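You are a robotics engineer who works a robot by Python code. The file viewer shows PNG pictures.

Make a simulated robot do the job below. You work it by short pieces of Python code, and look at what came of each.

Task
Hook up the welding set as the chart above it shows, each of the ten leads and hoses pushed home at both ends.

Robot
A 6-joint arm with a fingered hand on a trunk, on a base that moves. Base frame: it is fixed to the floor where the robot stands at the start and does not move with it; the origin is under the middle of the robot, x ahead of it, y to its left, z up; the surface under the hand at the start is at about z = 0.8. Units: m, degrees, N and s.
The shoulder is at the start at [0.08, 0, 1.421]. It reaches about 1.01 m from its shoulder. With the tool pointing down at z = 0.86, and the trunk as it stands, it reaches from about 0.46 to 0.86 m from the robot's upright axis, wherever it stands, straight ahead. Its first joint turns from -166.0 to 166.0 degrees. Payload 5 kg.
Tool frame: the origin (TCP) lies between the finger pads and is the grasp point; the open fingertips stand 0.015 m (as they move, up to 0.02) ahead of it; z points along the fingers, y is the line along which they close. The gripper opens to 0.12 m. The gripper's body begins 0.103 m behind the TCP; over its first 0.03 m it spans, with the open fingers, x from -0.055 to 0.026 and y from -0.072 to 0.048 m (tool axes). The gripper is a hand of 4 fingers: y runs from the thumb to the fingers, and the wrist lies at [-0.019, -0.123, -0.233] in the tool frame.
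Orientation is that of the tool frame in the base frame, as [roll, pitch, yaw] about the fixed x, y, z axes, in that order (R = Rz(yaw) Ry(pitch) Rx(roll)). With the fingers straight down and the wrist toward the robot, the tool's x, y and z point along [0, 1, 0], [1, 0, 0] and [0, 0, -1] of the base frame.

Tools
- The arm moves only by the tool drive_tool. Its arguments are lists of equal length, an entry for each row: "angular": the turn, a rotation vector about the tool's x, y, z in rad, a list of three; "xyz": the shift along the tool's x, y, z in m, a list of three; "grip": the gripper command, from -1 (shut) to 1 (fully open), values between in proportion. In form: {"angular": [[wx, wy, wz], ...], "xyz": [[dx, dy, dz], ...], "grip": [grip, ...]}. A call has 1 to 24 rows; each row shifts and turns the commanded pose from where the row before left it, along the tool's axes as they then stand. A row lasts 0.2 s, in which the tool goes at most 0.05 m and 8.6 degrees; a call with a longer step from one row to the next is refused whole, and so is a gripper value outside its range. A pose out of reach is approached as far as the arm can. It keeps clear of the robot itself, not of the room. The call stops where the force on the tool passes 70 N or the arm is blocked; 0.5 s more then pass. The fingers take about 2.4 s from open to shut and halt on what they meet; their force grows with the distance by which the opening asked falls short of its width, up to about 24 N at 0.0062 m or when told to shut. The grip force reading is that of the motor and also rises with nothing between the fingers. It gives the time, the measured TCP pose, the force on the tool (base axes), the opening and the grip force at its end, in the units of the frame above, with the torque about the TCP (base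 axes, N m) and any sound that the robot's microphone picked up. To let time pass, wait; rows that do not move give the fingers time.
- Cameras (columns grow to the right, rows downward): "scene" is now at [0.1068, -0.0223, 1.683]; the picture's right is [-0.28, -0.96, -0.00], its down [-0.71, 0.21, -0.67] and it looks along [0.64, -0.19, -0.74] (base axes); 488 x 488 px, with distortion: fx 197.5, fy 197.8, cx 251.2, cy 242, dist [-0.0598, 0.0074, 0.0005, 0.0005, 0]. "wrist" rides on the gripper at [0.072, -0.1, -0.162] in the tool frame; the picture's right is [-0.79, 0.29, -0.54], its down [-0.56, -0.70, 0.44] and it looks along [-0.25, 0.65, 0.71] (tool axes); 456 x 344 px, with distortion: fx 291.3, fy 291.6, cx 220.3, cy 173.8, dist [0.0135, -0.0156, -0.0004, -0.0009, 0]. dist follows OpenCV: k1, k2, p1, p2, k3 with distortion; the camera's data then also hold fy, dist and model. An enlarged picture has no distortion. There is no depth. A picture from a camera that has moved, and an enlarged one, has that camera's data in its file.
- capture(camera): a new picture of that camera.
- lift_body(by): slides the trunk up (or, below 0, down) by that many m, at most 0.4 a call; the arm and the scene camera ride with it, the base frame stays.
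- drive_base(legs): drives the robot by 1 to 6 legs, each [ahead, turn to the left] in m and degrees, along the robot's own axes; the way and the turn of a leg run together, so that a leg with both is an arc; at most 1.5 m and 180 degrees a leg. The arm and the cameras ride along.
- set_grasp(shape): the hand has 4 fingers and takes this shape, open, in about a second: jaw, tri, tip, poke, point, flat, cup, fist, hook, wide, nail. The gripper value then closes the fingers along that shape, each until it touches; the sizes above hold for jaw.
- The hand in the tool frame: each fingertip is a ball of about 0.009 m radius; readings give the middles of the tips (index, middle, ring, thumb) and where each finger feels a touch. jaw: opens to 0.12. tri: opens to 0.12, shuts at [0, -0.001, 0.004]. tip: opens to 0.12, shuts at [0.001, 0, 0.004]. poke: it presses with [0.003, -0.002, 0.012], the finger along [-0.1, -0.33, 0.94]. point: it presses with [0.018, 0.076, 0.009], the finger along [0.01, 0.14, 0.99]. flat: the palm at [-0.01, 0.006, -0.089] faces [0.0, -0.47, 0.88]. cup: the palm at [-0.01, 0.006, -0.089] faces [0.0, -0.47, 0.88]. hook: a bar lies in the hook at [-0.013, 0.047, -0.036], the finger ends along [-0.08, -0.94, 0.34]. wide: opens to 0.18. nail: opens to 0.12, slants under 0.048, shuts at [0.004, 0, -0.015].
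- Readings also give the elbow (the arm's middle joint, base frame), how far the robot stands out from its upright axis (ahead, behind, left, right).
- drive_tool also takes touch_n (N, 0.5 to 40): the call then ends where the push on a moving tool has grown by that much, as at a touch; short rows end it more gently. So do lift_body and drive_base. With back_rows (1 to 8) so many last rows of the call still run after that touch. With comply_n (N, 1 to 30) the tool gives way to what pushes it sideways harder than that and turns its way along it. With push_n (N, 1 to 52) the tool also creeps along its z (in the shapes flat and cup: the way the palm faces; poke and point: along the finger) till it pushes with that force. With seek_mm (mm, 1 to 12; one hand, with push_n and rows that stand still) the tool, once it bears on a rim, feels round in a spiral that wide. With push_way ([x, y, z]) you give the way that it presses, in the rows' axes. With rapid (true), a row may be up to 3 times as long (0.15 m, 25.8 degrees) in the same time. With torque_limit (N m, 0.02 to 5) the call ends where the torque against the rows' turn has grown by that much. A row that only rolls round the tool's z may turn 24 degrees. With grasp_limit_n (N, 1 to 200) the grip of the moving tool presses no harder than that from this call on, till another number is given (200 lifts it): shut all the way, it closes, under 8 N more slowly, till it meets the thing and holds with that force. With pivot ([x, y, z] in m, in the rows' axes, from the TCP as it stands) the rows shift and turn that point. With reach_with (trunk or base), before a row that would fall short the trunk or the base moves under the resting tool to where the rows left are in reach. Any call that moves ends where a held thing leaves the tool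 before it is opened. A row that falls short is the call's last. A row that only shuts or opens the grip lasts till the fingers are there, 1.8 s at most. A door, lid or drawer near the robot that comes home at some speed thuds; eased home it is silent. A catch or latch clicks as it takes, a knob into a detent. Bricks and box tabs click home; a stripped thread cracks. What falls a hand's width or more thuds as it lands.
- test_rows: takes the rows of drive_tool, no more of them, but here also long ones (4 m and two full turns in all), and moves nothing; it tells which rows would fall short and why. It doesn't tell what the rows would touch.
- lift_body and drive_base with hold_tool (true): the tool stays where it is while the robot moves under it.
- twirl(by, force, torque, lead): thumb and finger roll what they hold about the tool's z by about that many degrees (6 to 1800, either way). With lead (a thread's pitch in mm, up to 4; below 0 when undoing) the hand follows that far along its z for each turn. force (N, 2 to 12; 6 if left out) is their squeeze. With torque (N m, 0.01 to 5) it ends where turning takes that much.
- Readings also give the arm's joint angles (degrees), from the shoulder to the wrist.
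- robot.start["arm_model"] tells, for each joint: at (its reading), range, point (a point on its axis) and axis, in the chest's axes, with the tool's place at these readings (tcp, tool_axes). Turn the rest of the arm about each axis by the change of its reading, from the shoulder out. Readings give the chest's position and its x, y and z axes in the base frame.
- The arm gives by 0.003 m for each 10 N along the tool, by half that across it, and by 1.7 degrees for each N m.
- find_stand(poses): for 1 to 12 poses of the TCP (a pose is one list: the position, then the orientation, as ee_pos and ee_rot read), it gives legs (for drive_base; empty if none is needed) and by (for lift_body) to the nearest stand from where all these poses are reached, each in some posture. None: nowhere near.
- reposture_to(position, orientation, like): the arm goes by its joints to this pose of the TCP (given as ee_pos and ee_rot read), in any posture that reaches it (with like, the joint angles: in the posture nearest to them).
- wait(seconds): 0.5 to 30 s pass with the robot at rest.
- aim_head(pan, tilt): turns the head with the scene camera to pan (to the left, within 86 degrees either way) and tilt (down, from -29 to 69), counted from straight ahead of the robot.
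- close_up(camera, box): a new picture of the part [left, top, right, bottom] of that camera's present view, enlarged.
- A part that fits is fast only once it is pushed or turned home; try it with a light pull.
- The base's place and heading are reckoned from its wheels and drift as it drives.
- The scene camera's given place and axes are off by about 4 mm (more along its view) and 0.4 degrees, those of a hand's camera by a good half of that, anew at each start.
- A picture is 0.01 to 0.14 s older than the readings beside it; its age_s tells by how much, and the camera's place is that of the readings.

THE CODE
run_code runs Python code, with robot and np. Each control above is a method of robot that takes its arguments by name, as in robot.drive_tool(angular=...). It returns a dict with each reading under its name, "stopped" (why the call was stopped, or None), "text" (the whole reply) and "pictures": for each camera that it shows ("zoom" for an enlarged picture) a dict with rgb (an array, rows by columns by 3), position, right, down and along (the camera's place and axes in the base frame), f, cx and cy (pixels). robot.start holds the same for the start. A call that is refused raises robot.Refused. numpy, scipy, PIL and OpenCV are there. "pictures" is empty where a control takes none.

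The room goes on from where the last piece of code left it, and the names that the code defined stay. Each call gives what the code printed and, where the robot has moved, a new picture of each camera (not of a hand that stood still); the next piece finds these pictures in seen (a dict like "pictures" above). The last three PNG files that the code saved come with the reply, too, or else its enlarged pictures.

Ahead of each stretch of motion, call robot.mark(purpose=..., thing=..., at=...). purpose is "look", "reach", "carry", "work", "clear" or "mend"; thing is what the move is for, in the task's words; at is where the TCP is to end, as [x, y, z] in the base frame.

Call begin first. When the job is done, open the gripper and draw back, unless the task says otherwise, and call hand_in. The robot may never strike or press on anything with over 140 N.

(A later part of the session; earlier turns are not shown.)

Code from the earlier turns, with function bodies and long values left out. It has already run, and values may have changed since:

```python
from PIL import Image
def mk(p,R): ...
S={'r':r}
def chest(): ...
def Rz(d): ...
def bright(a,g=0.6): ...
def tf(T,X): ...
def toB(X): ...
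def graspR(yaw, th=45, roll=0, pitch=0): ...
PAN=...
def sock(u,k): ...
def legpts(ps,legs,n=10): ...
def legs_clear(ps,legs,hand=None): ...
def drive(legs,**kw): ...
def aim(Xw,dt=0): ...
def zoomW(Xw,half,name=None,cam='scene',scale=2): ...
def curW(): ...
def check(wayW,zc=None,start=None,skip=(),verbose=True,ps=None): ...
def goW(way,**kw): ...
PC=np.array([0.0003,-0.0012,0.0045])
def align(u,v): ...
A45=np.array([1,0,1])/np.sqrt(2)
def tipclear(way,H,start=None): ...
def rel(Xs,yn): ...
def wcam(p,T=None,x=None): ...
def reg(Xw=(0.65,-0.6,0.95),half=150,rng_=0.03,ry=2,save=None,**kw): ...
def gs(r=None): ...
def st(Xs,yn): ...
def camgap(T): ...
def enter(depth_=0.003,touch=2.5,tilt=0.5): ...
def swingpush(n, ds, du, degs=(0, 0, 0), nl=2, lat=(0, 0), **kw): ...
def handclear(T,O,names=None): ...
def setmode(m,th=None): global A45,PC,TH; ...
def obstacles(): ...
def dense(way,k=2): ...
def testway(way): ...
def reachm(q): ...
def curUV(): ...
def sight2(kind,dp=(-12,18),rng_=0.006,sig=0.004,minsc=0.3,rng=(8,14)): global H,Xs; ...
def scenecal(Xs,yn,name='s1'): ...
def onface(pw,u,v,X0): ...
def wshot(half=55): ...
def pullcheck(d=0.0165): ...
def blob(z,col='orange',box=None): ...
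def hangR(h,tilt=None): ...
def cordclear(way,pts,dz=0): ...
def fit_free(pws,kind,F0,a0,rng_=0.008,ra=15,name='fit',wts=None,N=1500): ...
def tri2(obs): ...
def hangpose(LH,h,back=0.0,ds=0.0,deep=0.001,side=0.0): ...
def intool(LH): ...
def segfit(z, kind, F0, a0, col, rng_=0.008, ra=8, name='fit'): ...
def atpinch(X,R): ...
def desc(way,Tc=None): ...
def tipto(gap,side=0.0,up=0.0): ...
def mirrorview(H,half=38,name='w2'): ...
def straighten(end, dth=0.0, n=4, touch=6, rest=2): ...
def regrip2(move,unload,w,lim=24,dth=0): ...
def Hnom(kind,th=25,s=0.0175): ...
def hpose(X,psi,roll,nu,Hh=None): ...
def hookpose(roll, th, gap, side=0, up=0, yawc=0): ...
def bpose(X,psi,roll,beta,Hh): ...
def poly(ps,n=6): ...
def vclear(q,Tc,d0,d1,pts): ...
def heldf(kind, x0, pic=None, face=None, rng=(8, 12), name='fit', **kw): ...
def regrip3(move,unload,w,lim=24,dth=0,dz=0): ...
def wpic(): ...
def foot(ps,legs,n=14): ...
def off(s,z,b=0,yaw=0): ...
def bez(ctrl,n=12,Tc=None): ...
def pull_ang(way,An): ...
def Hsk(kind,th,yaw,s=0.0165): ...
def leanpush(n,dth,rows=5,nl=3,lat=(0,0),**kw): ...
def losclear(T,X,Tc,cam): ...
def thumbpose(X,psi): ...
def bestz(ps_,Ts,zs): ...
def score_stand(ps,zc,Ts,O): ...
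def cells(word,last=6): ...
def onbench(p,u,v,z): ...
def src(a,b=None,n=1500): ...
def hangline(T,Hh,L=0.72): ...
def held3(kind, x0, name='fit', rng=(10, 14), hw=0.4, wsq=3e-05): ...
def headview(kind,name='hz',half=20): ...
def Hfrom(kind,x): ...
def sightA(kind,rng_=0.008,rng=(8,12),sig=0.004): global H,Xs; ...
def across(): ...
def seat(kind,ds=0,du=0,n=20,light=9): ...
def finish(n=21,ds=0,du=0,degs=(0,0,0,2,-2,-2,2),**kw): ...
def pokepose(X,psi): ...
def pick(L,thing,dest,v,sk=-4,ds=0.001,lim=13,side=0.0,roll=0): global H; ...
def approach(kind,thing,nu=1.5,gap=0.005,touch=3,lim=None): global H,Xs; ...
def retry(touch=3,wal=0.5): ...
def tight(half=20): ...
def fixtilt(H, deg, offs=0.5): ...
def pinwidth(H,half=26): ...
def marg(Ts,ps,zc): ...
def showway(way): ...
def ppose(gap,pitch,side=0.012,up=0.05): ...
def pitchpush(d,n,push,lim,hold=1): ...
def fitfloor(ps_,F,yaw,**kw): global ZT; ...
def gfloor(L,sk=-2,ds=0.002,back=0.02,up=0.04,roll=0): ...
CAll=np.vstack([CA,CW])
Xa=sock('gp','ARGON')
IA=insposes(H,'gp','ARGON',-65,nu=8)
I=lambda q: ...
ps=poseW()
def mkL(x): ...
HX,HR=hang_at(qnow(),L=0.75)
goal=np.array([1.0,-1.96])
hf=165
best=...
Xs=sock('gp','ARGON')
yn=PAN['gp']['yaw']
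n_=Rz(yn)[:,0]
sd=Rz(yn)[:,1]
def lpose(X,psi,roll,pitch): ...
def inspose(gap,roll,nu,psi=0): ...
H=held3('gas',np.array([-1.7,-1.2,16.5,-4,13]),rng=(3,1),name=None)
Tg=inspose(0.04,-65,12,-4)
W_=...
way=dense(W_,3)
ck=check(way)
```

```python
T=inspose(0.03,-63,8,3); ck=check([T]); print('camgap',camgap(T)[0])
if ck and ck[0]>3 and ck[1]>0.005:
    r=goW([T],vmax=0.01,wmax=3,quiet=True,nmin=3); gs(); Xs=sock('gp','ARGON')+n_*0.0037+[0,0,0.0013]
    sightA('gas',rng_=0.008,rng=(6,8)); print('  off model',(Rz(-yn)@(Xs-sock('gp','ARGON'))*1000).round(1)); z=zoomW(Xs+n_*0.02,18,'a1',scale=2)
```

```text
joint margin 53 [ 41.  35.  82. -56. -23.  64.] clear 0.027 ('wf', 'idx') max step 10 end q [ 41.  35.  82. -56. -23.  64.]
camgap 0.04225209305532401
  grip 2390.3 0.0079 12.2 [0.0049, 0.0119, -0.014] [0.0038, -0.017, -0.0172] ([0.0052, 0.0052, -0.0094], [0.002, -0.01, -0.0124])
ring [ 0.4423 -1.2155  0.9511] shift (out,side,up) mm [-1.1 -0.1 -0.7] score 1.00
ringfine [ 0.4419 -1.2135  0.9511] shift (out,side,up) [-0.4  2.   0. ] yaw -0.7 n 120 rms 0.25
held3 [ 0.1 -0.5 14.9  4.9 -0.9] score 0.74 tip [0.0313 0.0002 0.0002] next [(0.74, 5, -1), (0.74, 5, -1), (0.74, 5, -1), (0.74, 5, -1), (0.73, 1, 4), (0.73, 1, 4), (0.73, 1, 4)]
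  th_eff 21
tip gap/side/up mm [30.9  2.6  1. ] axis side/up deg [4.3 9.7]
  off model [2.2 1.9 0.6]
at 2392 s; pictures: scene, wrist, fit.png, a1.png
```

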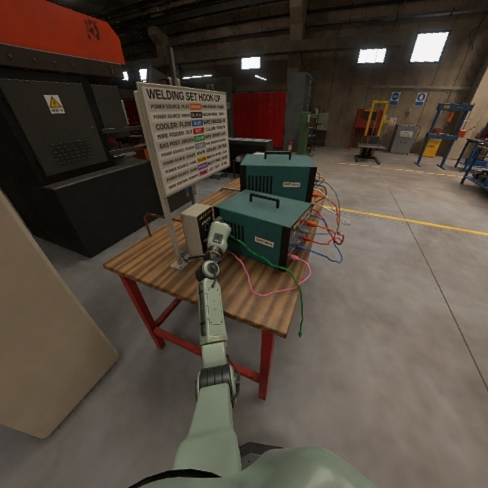

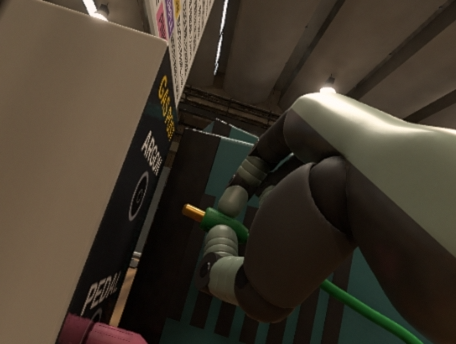

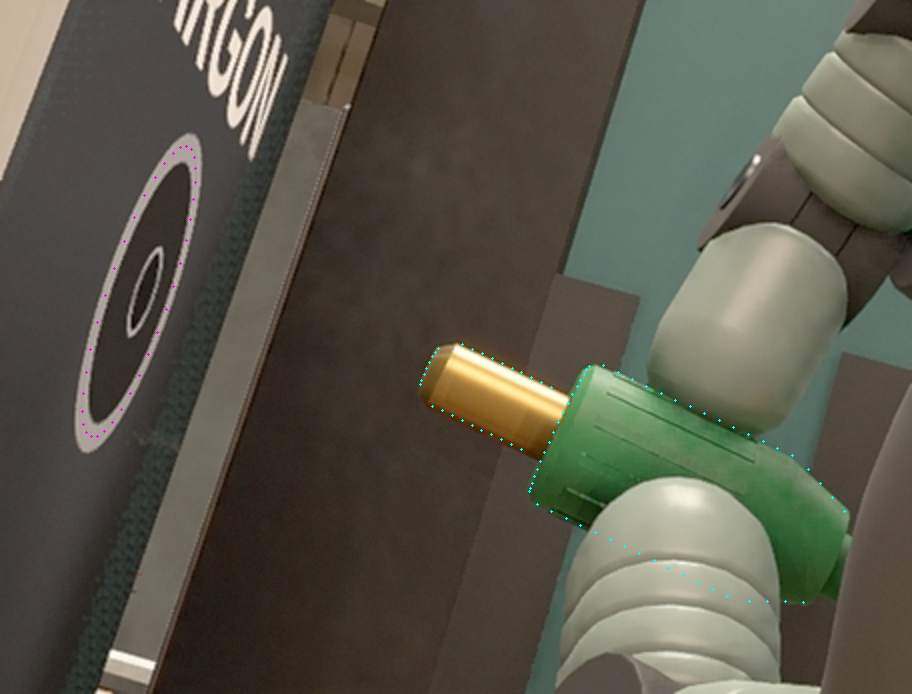

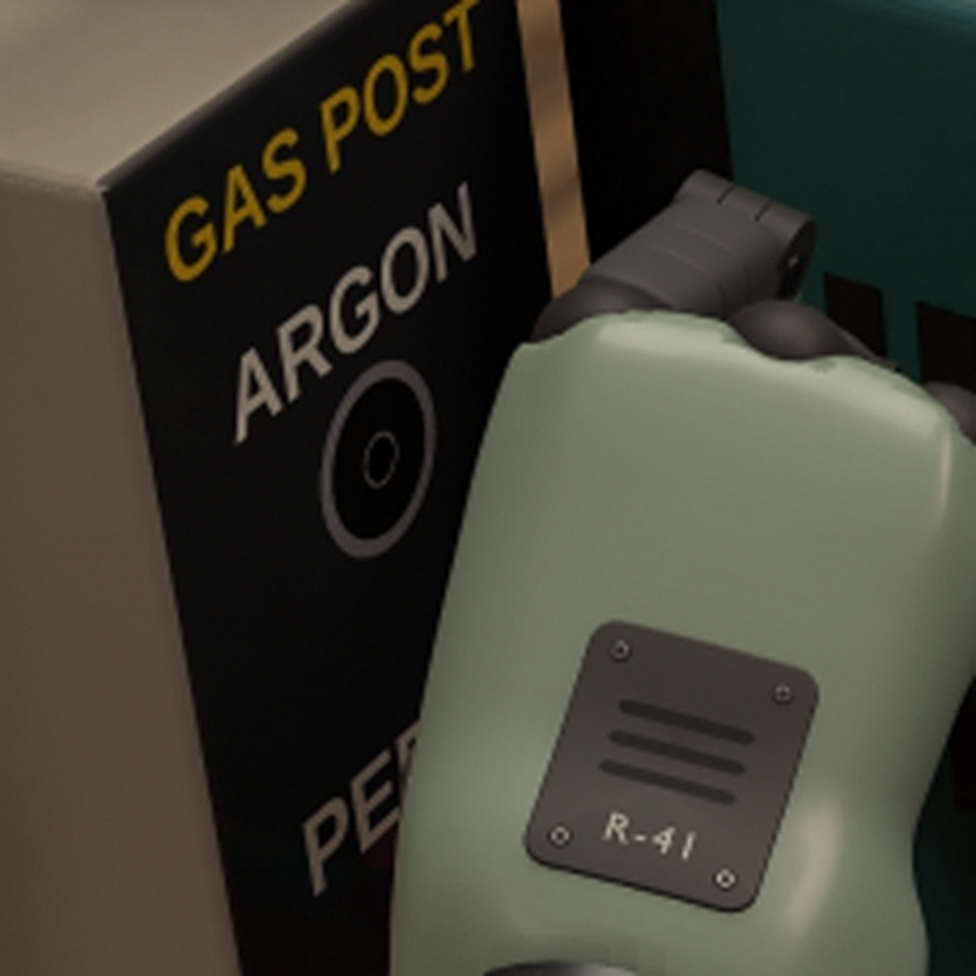

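```python
z=zoomW(tf(curW(),H['F']+H['a']*0.003),30,cam='wrist'); p=wcam(z,np.eye(4)); Image.fromarray(bright(z['rgb'],0.7)).resize((1368,1032),Image.BICUBIC).save('z.png')
v=H['F']-p['position']; v/=np.linalg.norm(v); print('face angle of fit',np.degrees(np.arcsin(-v@H['a'])).round(1),'px/mm',3*p['f']/np.linalg.norm(H['F']-p['position'])/1000)
```

```text
face angle of fit -3.8 px/mm 32.706023958485176
at 2392 s; pictures: z.png
```

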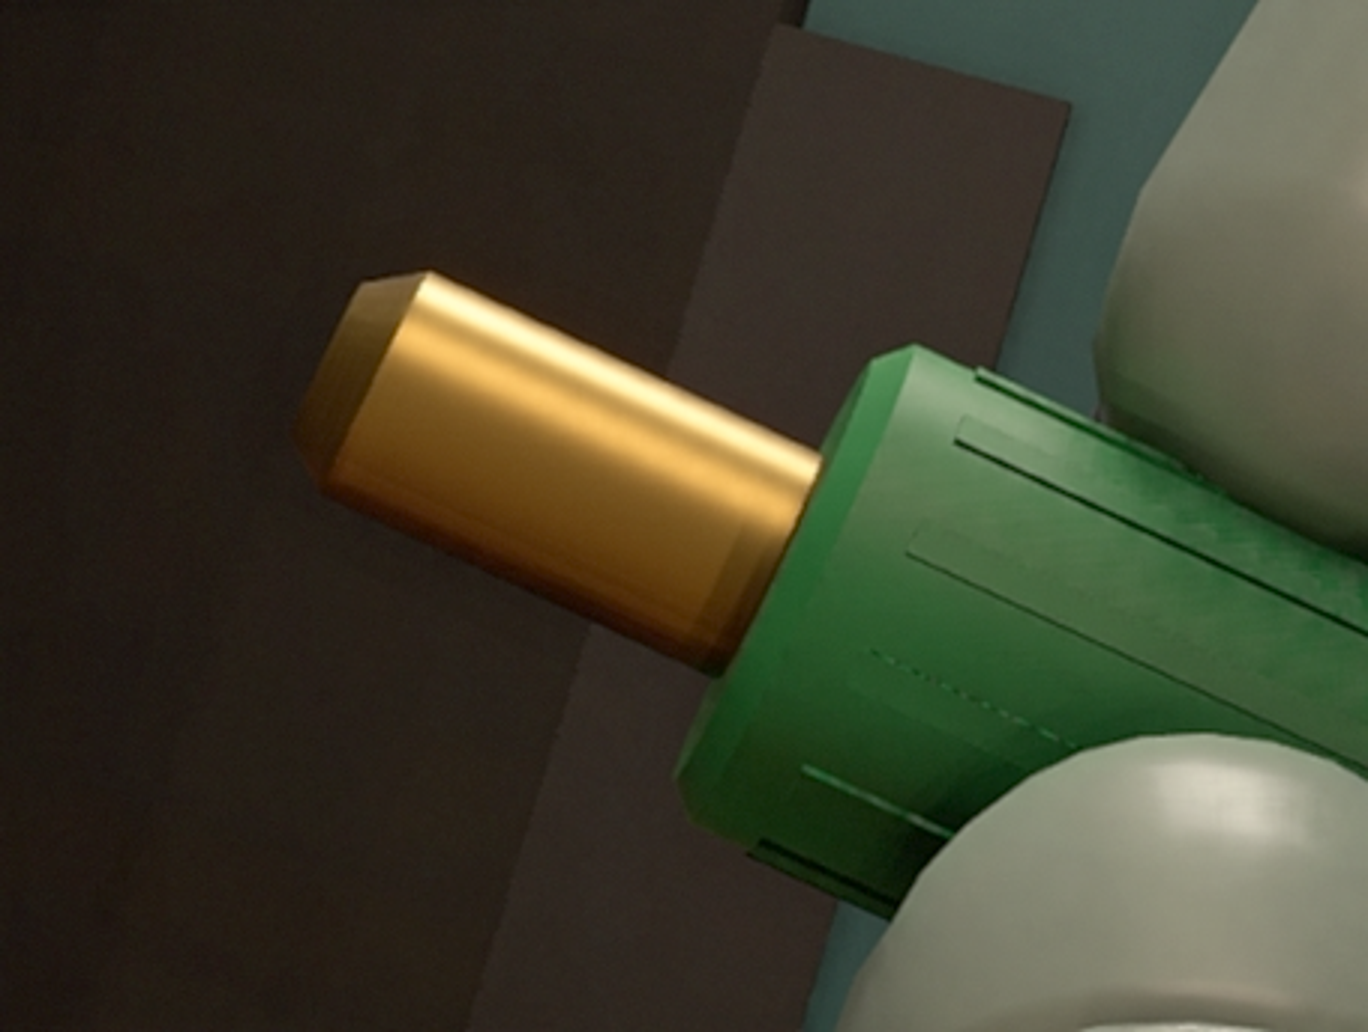

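```python
H=fixtilt(H,3.5); rel(Xs,yn)
T=inspose(0.004,-63,6,3); ck=check([T]); print('camgap',camgap(T)[0])
if ck and ck[0]>3 and ck[1]>0.005:
    robot.mark(purpose='work',thing='green hose into GAS POST ARGON',at=toB(inspose(-0.015,-63,0)[:3,3]).tolist())
    r=goW([T],vmax=0.010,wmax=3,quiet=True,nmin=3); rel(Xs,yn); r=enter(0.006,2.5,tilt=0.5); rel(Xs,yn); gs()
    v,w,J=tight(28)
```

```text
face angle -3.8 -> 3.5, axis depth off 0.4, tip moves [ 1.1 -2.1 -3.2]
tip gap/side/up mm [30.8 -1.4  0.7] axis side/up deg [-2.9  9.2]
joint margin 55 [ 40.  36.  80. -59. -24.  65.] clear 0.029 ('wf', 'idx') max step 2 end q [ 39.  37.  78. -60. -25.  65.]
camgap 0.016286190268930766
tip gap/side/up mm [3.9 1.8 0.2] axis side/up deg [-2.7  5.6]
enter: stopped in row 5: the force on the tool changed by as much a 2394.9
  F(out,side,up) [ 0.8  0.2 -1.2] M [-0.009  0.08   0.016] pinch [32.2  1.5 -5.4] camgap 0.012 heard None
tip gap/side/up mm [ 0.9 -0.1 -1.9] axis side/up deg [-2.7  5.6]
  grip 2394.9 0.0079 12.3 [0.0049, 0.0119, -0.014] [0.0033, -0.0174, -0.0169] ([0.0028, 0.0046, -0.0104], [0.001, -0.0102, -0.011])
px/mm along [-2.2 -0.8] across [ 12.8 -34.4] out [34.3 12.3] v [-1.   -0.09]
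at 2395 s; pictures: scene, wrist, z.png
```

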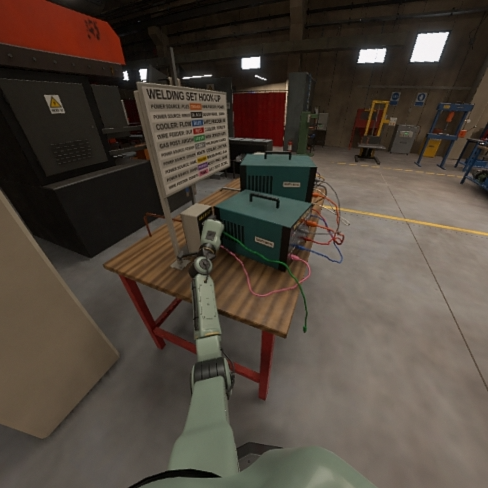

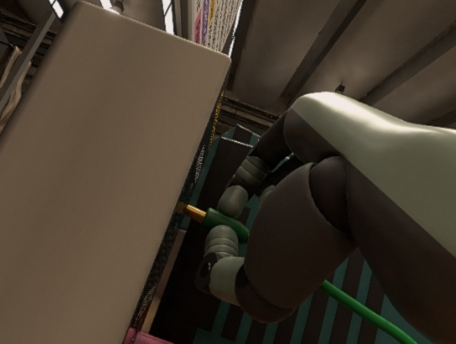

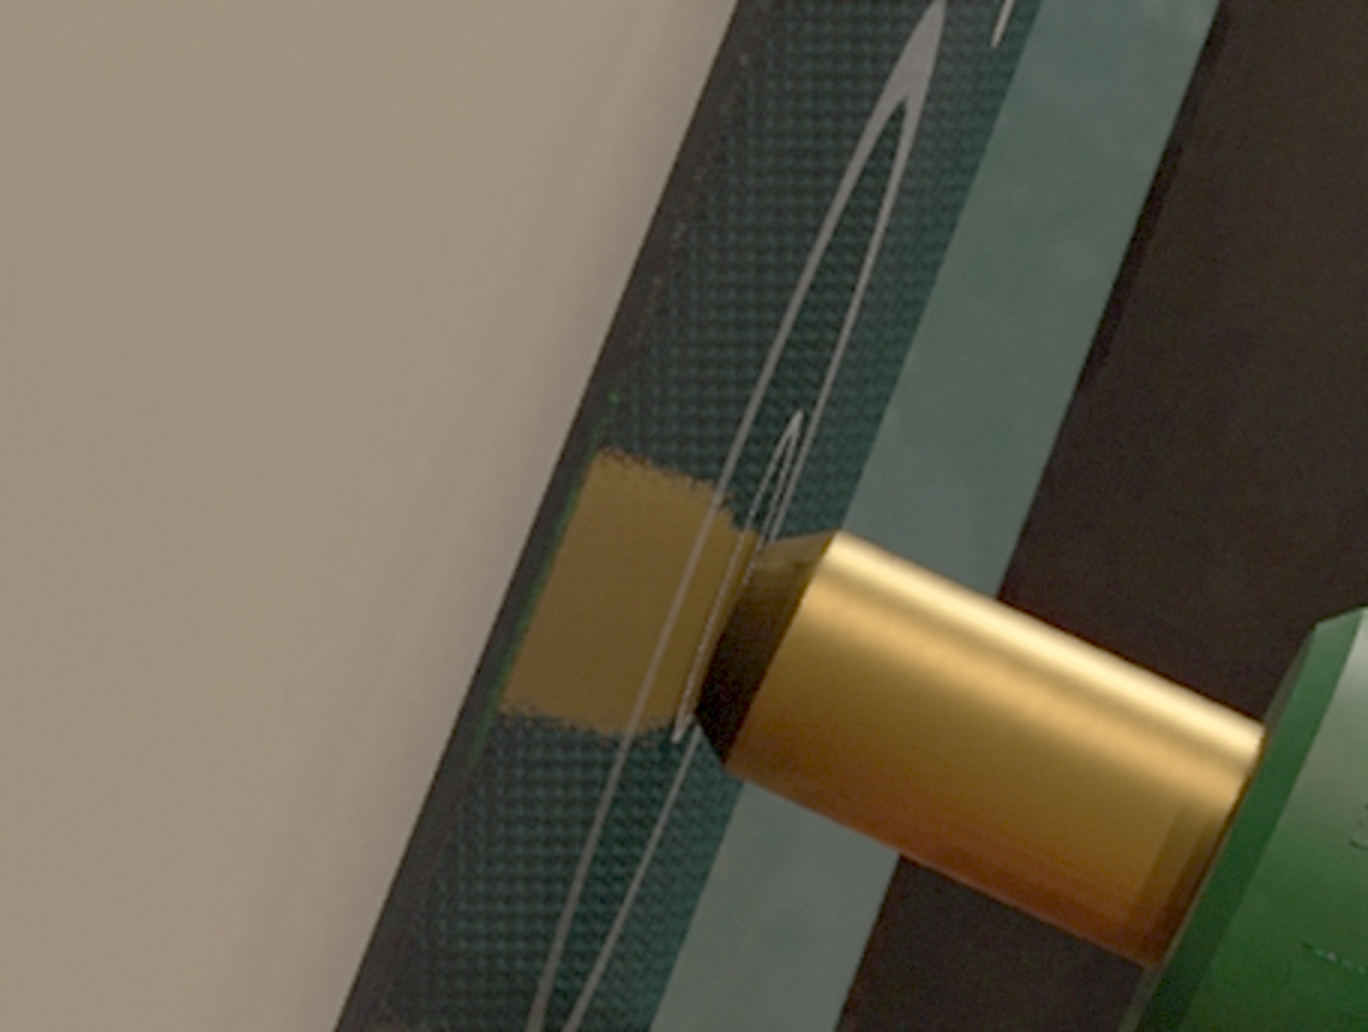

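```python
M=curW()[:3,:3].T@Rz(yn); c=w*0.0015
print(w); rows=[M@np.r_[0.0012,c*0.5],M@np.r_[0,c*0.5],np.zeros(3),M@[-0.004,0,0.0003],M@[-0.0035,0,0.0003],np.zeros(3)]
r=robot.drive_tool(angular=[[0,0,0]]*6,xyz=[x.tolist() for x in rows],grip=[-1]*6,touch_n=3.5); S['r']=r; print(r['stopped'] and r['stopped'][:20]); st(Xs,yn); rel(Xs,yn); gs()
v,w,J=tight(28)
```

```text
[-0.0888  0.9961]
stopped in row 5: th
  F(out,side,up) [ 1.2 -0.1 -0.9] M [-0.002  0.064 -0.001] pinch [32.4  3.3 -2.9] camgap 0.014 heard None
tip gap/side/up mm [1.3 1.4 0.2] axis side/up deg [-2.9  5.7]
  grip 2398.2 0.0079 12.4 [0.0049, 0.0119, -0.014] [0.0033, -0.0174, -0.0169] ([0.0037, 0.0053, -0.01], [0.0004, -0.01, -0.0114])
px/mm along [-2.1 -0.7] across [ 12.6 -34. ] out [33.9 12. ] v [-1.   -0.08]
at 2398 s; pictures: scene, wrist, z.png
```

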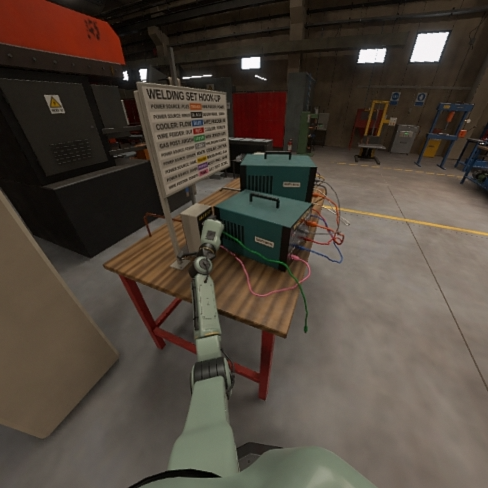

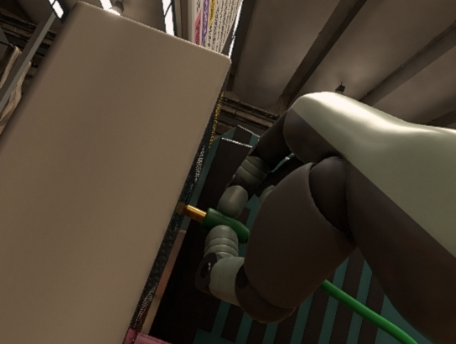

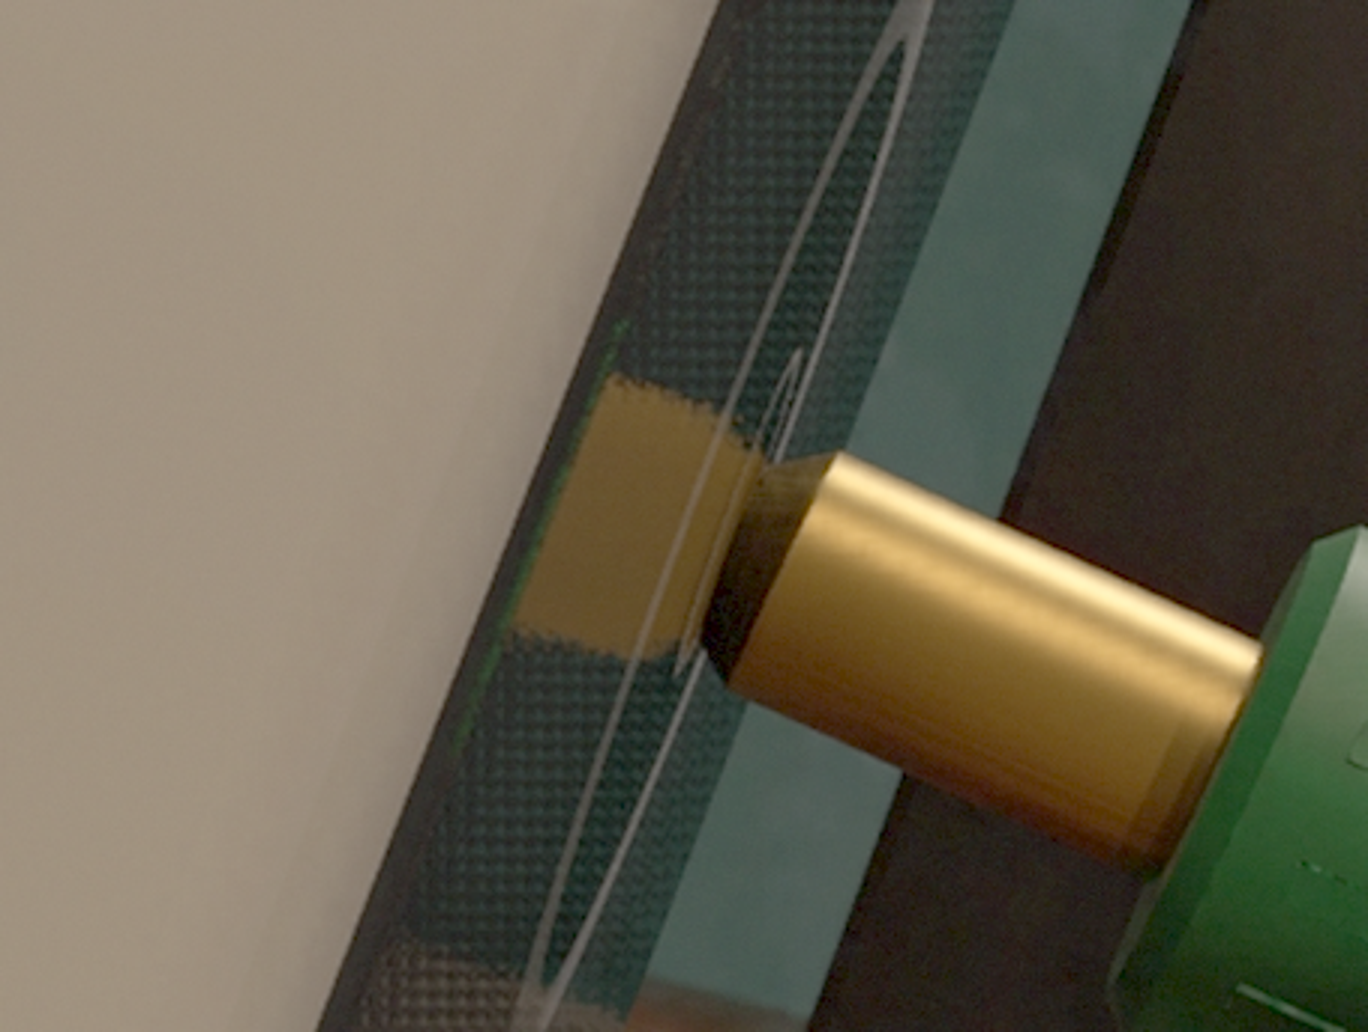

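```python
def poke_(c,touch=3.5,back=0.0015,d=0.008):
    M=curW()[:3,:3].T@Rz(yn); c=np.array(c)/1000
    rows=[M@np.r_[back,c*0.3],M@np.r_[0,c*0.7],np.zeros(3),M@[-d/2,0,0.0003],M@[-d/2,0,0.0003],np.zeros(3)]
    r=robot.drive_tool(angular=[[0,0,0]]*6,xyz=[x.tolist() for x in rows],grip=[-1]*6,touch_n=touch); S['r']=r; print(r['stopped'] and r['stopped'][:20]); st(Xs,yn); rel(Xs,yn); gs(); return r
poke_(v*3.2+w*1.2); v,w,J=tight(28)
```

```text
stopped in row 6: th
  F(out,side,up) [ 1.8 -0.4 -1.7] M [-0.021  0.08   0.002] pinch [28.6 -1.3 -2.8] camgap 0.010 heard None
tip gap/side/up mm [-1.6 -3.2  0.5] axis side/up deg [-2.8  5.6]
  grip 2400.0 0.0079 11.2 [0.0043, 0.0108, -0.0141] [0.0033, -0.0174, -0.0169] ([0.0036, 0.0051, -0.0094], [0.0022, -0.0103, -0.0113])
px/mm along [-1.5 -0.5] across [ 12.5 -33.6] out [33.3 11.9] v [-1.   -0.07]
at 2400 s; pictures: scene, wrist, z.png
```

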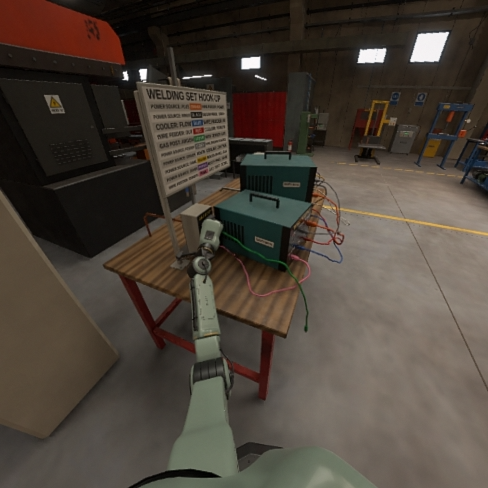

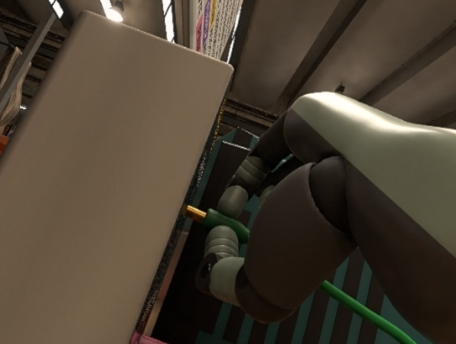

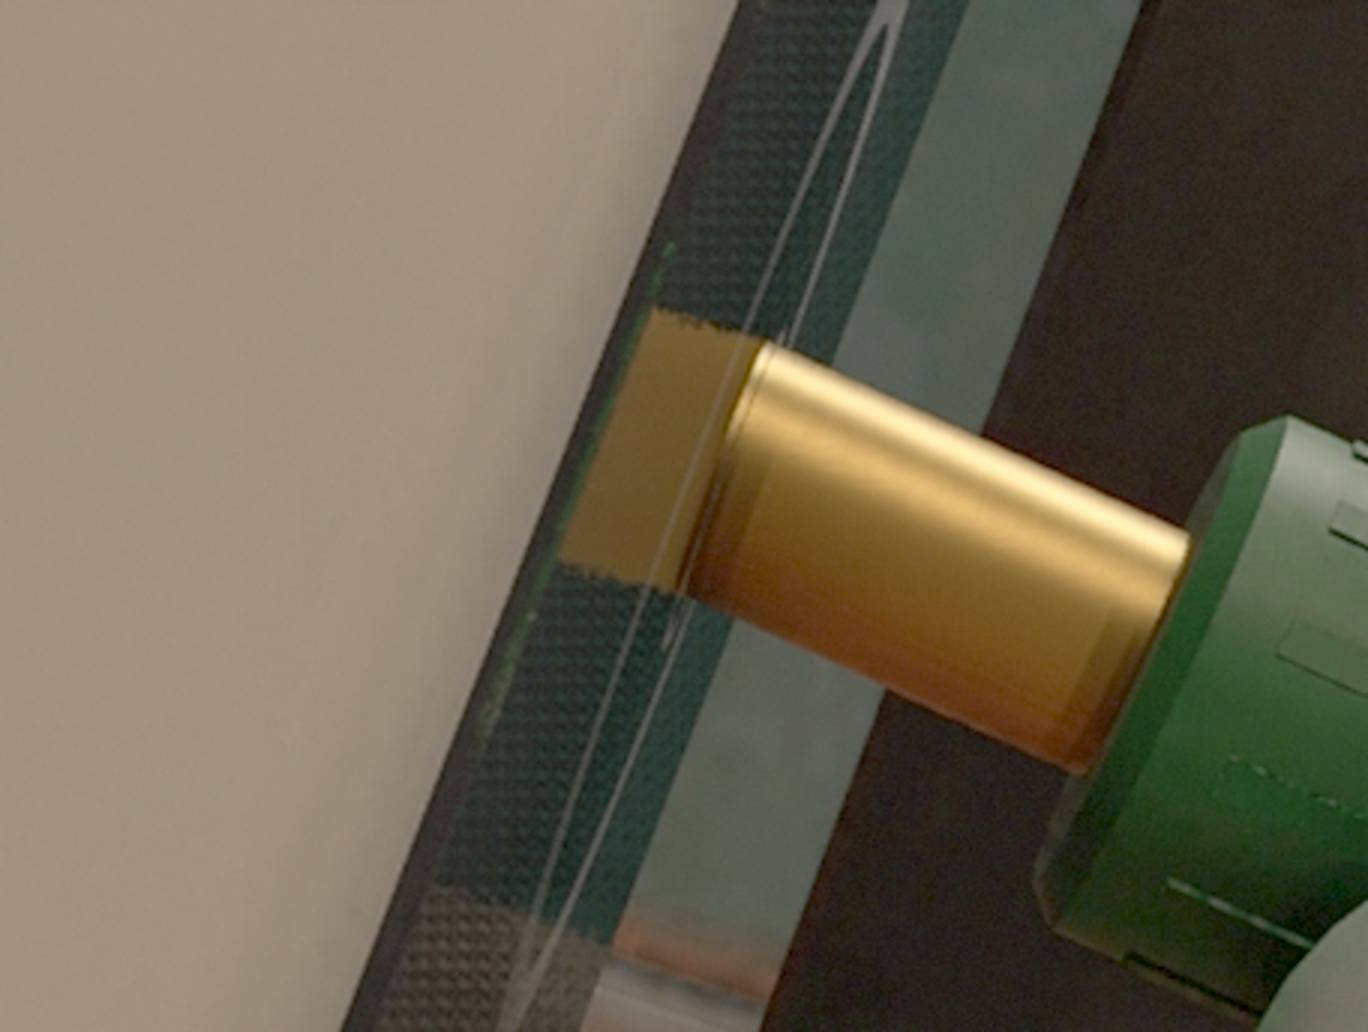

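```python
Xs=Xs+sd*(-0.0028); r=swingpush(6,-2,4.5,degs=(0,0,0,2,-2,0),nl=3,lat=(0,-0.4)); gs(); rel(Xs,yn); print(handclear(curW(),obstacles())); z=zoomW(Xs+n_*0.012,48,'w1',cam='wrist',scale=2)
```

```text
None 2401.7
  F(out,side,up) [ 3.5 -1.  -2. ] M [-0.027  0.052 -0.015] pinch [24.5  0.9 -0.1] camgap -0.000 heard None
  grip 2401.7 0.0079 12.4 [0.0043, 0.0108, -0.0141] [0.0033, -0.0174, -0.0169] ([0.002, 0.005, -0.0098], [0.0036, -0.0098, -0.0114])
tip gap/side/up mm [-6.   0.2  0.3] axis side/up deg [-0.8  0.9]
{'gp': 0.016}
at 2402 s; pictures: scene, wrist, w1.png
```

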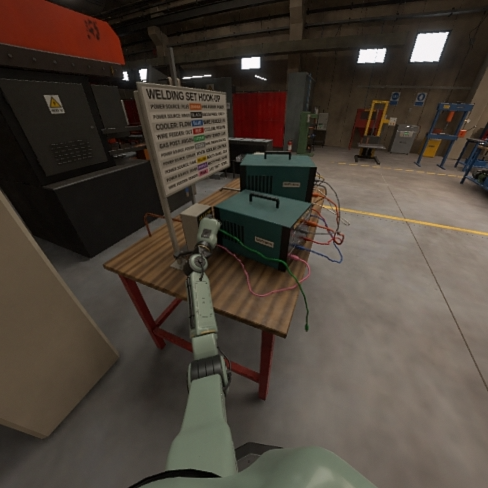

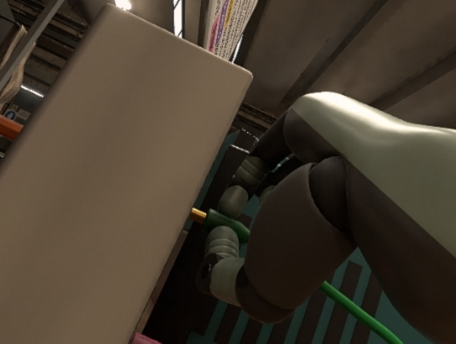

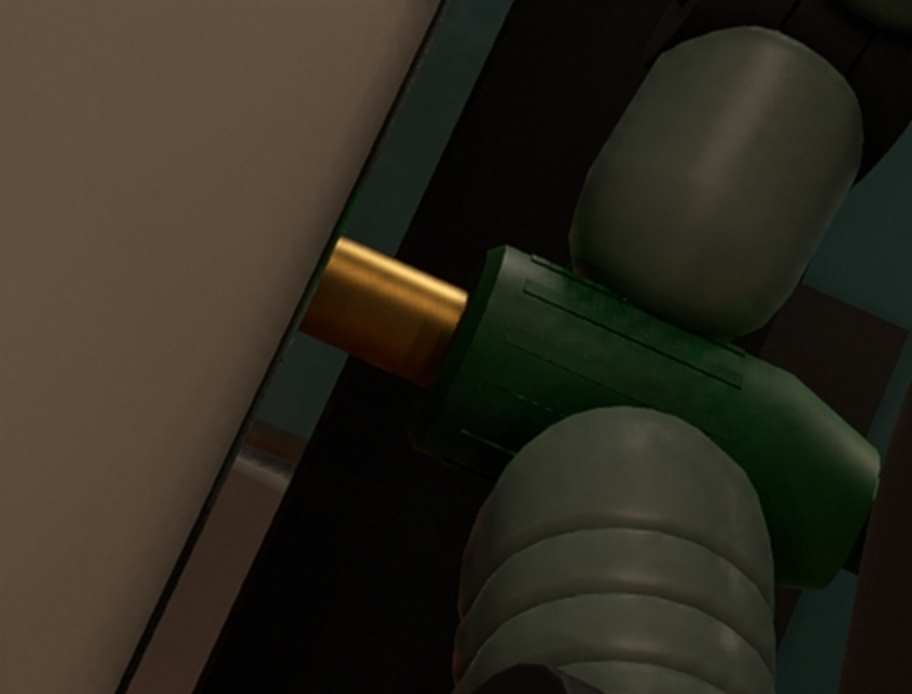

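```python
r=swingpush(10,0,0,degs=(0,2,-2,-2,2,0),nl=2,lat=(0.3,0.5)); gs(); rel(Xs,yn)
r=robot.drive_tool(angular=[[0,0,0]]*2,xyz=[[0,0,0]]*2,grip=[-1]*2,grasp_limit_n=21); S['r']=r; gs(); st(Xs,yn); print(handclear(curW(),obstacles())); z=zoomW(Xs+n_*0.012,48,'w1',cam='wrist',scale=2)
```

```text
None 2403.7
  F(out,side,up) [ 7.7 -1.5 -2.4] M [-0.01   0.018 -0.057] pinch [20.8  0.7 -0.6] camgap -0.005 heard None
  grip 2403.7 0.0079 11.9 [0.0052, 0.0122, -0.0152] [0.0021, -0.017, -0.0174] ([0.0022, 0.0045, -0.01], [0.0016, -0.0099, -0.0107])
tip gap/side/up mm [-10.5  -0.1   0.5] axis side/up deg [-0.6  1.2]
  grip 2404.5 0.0059 21.0 [0.007, 0.0112, -0.0145] [0.0022, -0.0162, -0.0167] ([0.0078, 0.005, -0.0083], [0.0019, -0.0101, -0.0117])
  F(out,side,up) [ 6.7 -0.6 -1.8] M [-0.012  0.069 -0.07 ] pinch [16.   1.  -0.2] camgap -0.007 heard None
{'gp': 0.01}
at 2405 s; pictures: scene, wrist, w1.png
```

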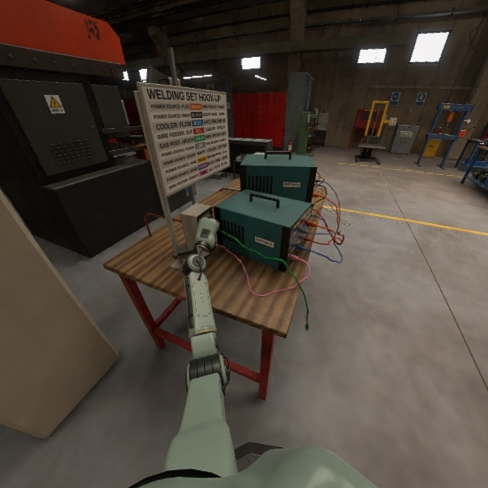

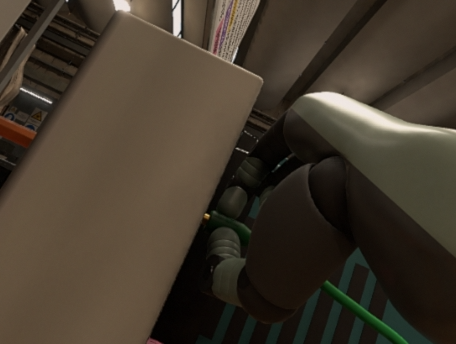

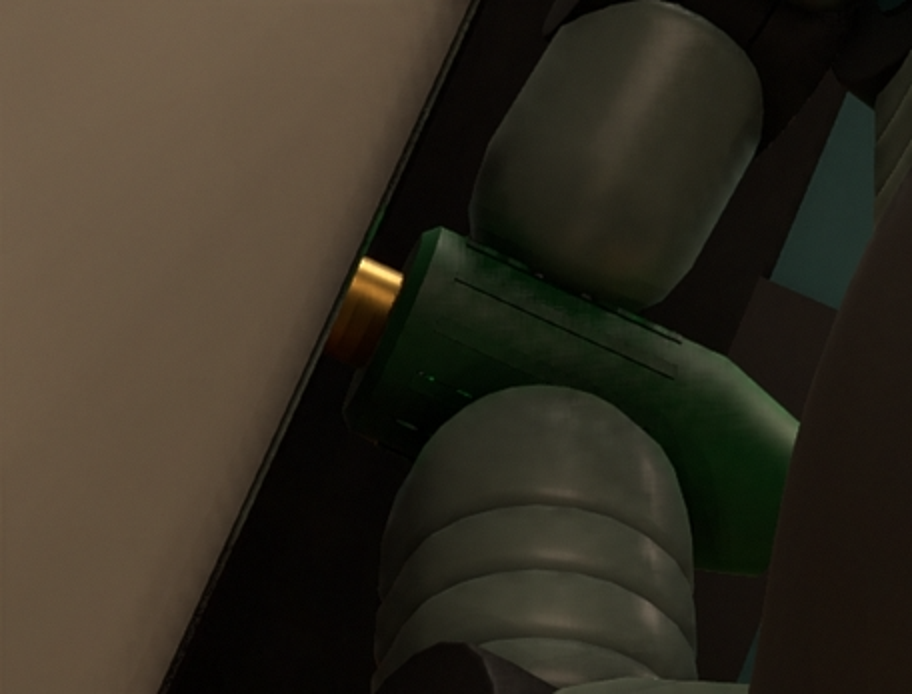

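```python
r=regrip3((5.0,3.0,-1.5),0.003,0.023,lim=21); print(handclear(curW(),obstacles())); z=zoomW(Xs+n_*0.012,48,'w1',cam='wrist',scale=2)
```

```text
regrip None 2408.3
  F(out,side,up) [ 0.3 -0.7 -0. ] M [0.051 0.045 0.007] pinch [26.5  0.7 -0.6] camgap 0.002 heard None
  grip 2408.3 0.0059 21.2 [0.0046, 0.009, -0.0128] [0.0032, -0.0191, -0.0158] ([0.0053, 0.0035, -0.0124], [0.0017, -0.0122, -0.0146])
{'gp': 0.018}
at 2408 s; pictures: scene, wrist, w1.png
```

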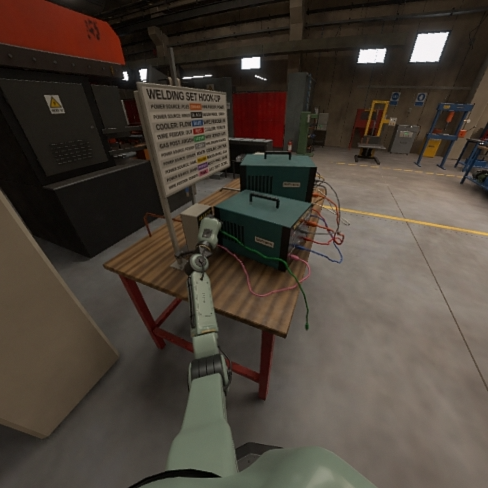

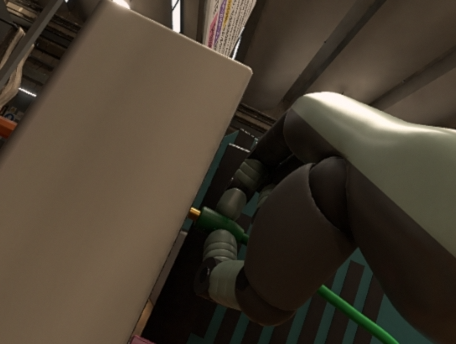

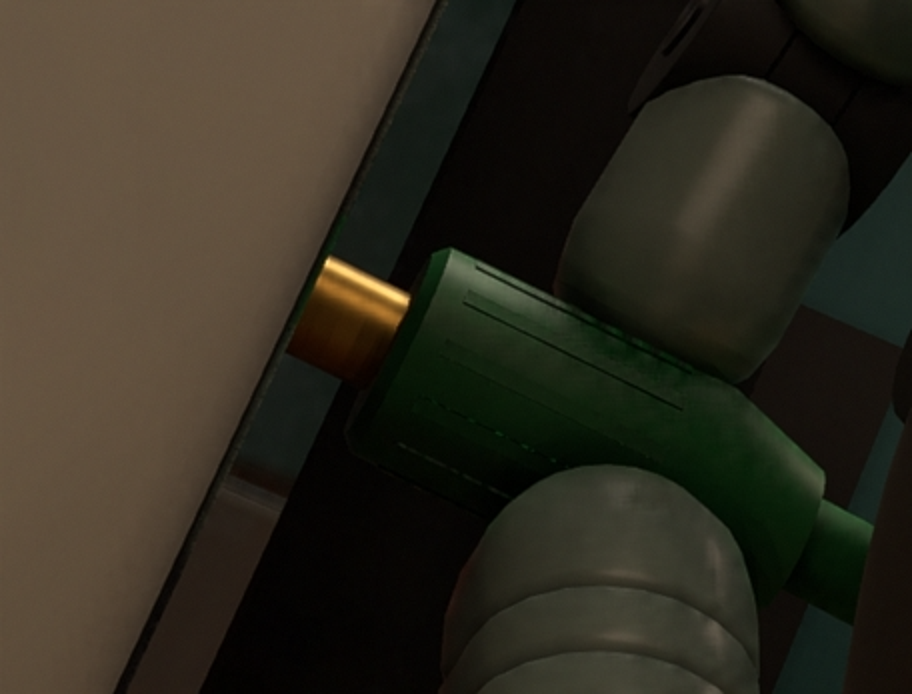

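```python
r=finish(20,0,1.5); z=zoomW(Xs+n_*0.012,48,'w1',cam='wrist',scale=2)
```

```text
None 2410.2
  F(out,side,up) [19.4 -5.3 -0.6] M [ 0.02   0.142 -0.192] pinch [23.5  1.9 -0. ] camgap -0.003 heard None
  grip 2410.2 0.0069 21.0 [0.0066, 0.0088, -0.0146] [-0.0008, -0.0191, -0.0175] ([0.0048, 0.0034, -0.0108], [-0.001, -0.0126, -0.0146])
{'gp': 0.013}
at 2410 s; pictures: scene, wrist, z.png, w1.png
```

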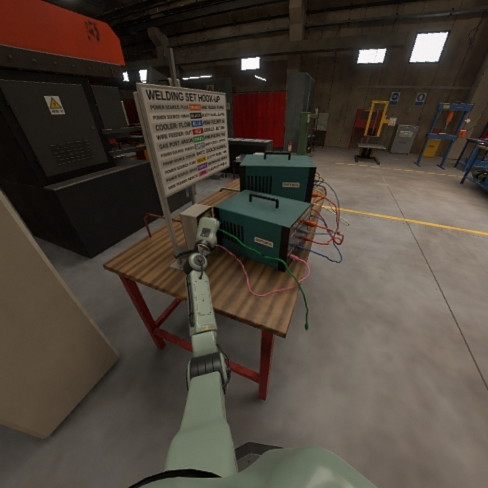

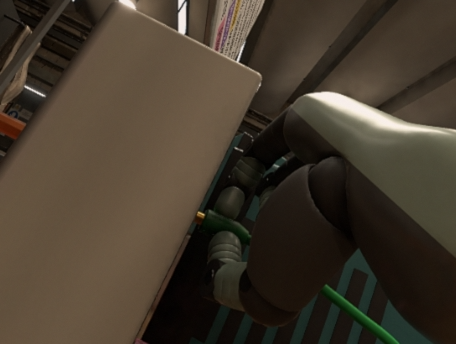

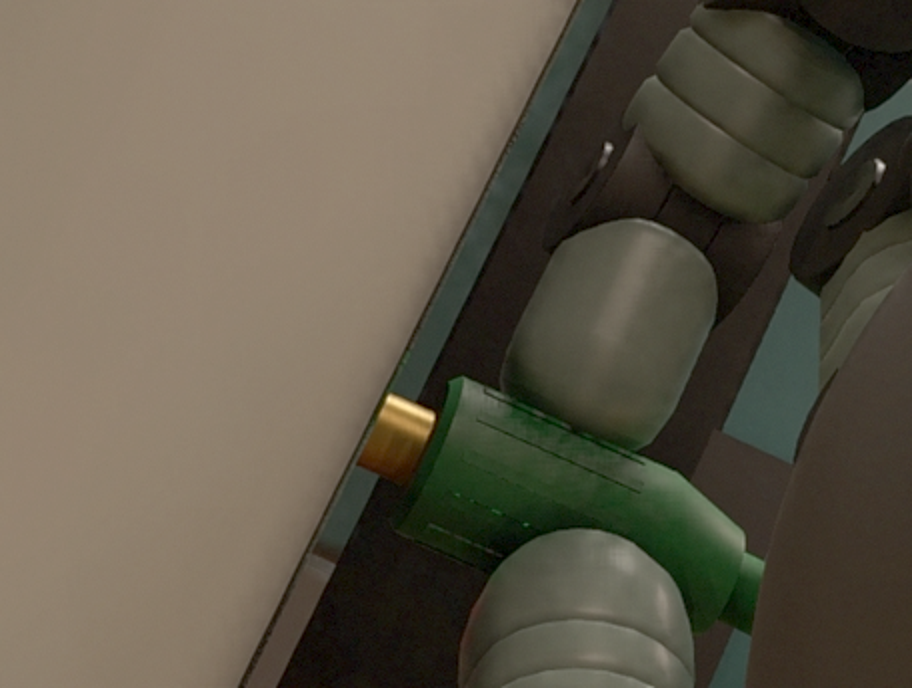

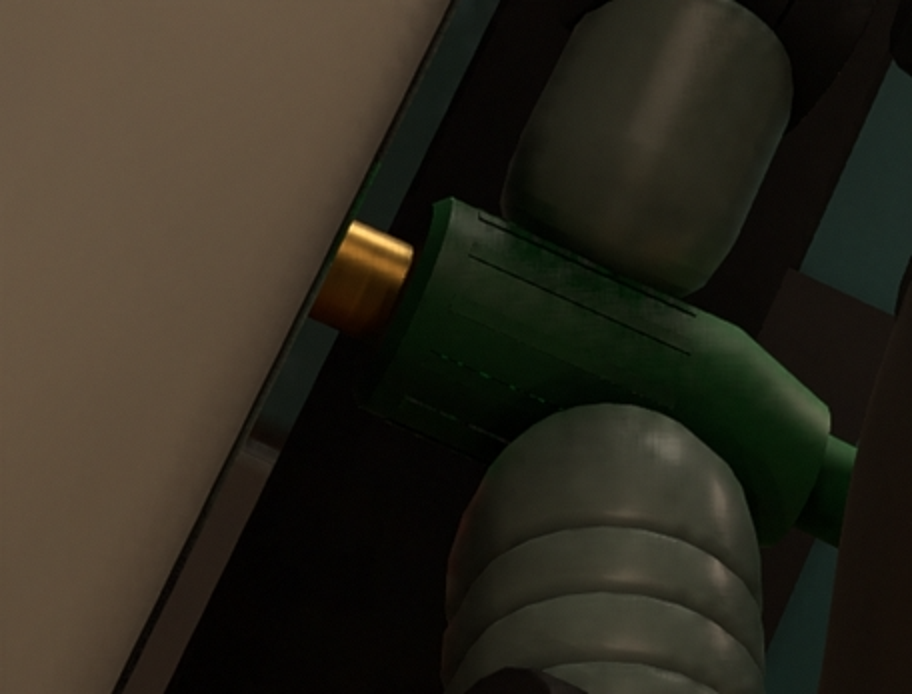

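```python
r=finish(20,-3.5,-3,lat=(-0.7,0))
```

```text
None 2412.1
  F(out,side,up) [17.4 -4.7 -0.7] M [-0.005  0.103 -0.159] pinch [17.7  1.4 -1.1] camgap -0.021 heard snap
  grip 2412.1 0.0071 21.0 [0.0066, 0.0088, -0.0146] [-0.0008, -0.0191, -0.0175] ([0.0047, 0.0027, -0.0106], [-0.0005, -0.0118, -0.015])
   None 2413.2 TCP W [ 0.461  -1.2027  0.9484] {}
  F W [-2.   1.2  1.7] T W [-0.015  0.013 -0.08 ] tips [0.0069, 0.0092, -0.0141] [0.0024, -0.0192, -0.0175]
pull 2.0 N, pinch moved -0.0 mm None
  F(out,side,up) [-2.   1.2  1.7] M [ 0.012 -0.014 -0.03 ] pinch [17.6  0.1 -0.7] camgap -0.019 heard None
{'gp': 0.011}
at 2413 s; pictures: scene, wrist, z.png
```

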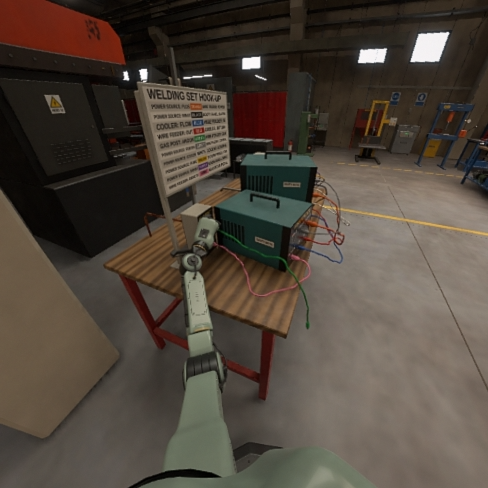

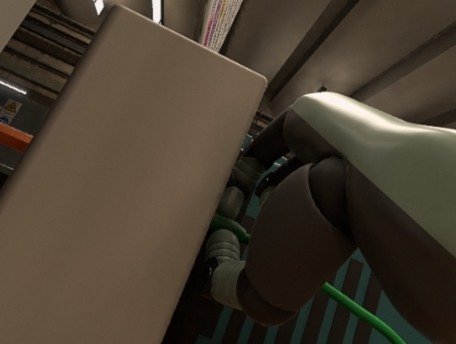

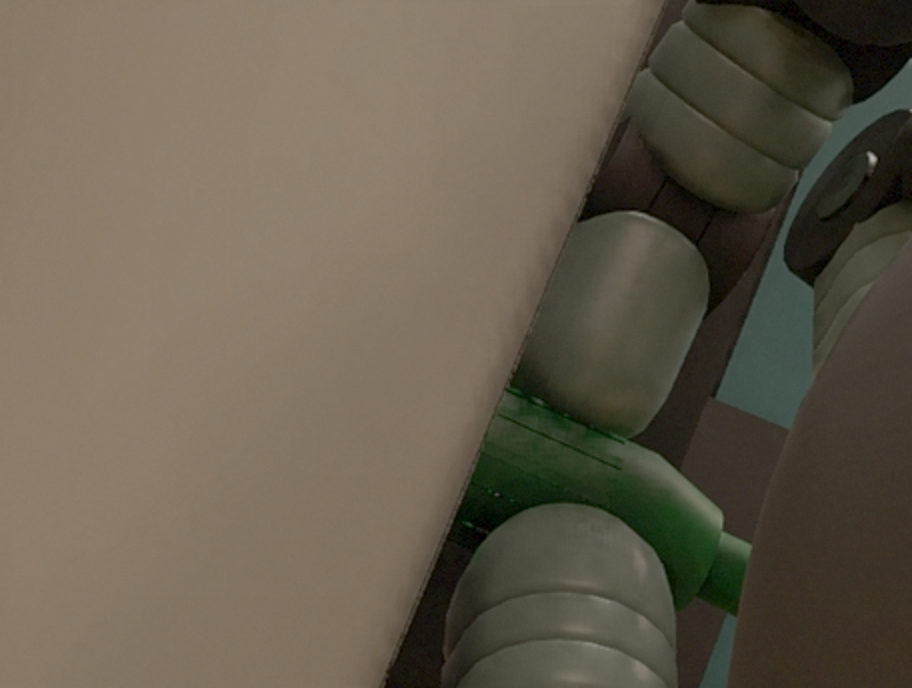

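```python
F_,dp=pullcheck(0.003); st(Xs,yn); gs()
z=zoomW((0.93,-1.36,0.62),55,'a1',scale=2)
```

```text
None 2414.2 TCP W [ 0.4617 -1.2026  0.9482] {}
  F W [-7.6  0.4  2. ] T W [-0.013 -0.029 -0.15 ] tips [0.0069, 0.0092, -0.0141] [0.0024, -0.0192, -0.0175]
pull 7.6 N, pinch moved 0.5 mm None
  F(out,side,up) [-7.6  0.3  2. ] M [ 0.017 -0.047 -0.039] pinch [18.2 -0.1 -0.7] camgap -0.018 heard None
  grip 2414.2 0.006 21.5 [0.0069, 0.0092, -0.0141] [0.0024, -0.0192, -0.0175] ([0.0067, 0.0034, -0.0117], [0.002, -0.0123, -0.0138])
at 2414 s; pictures: scene, wrist, a1.png
```

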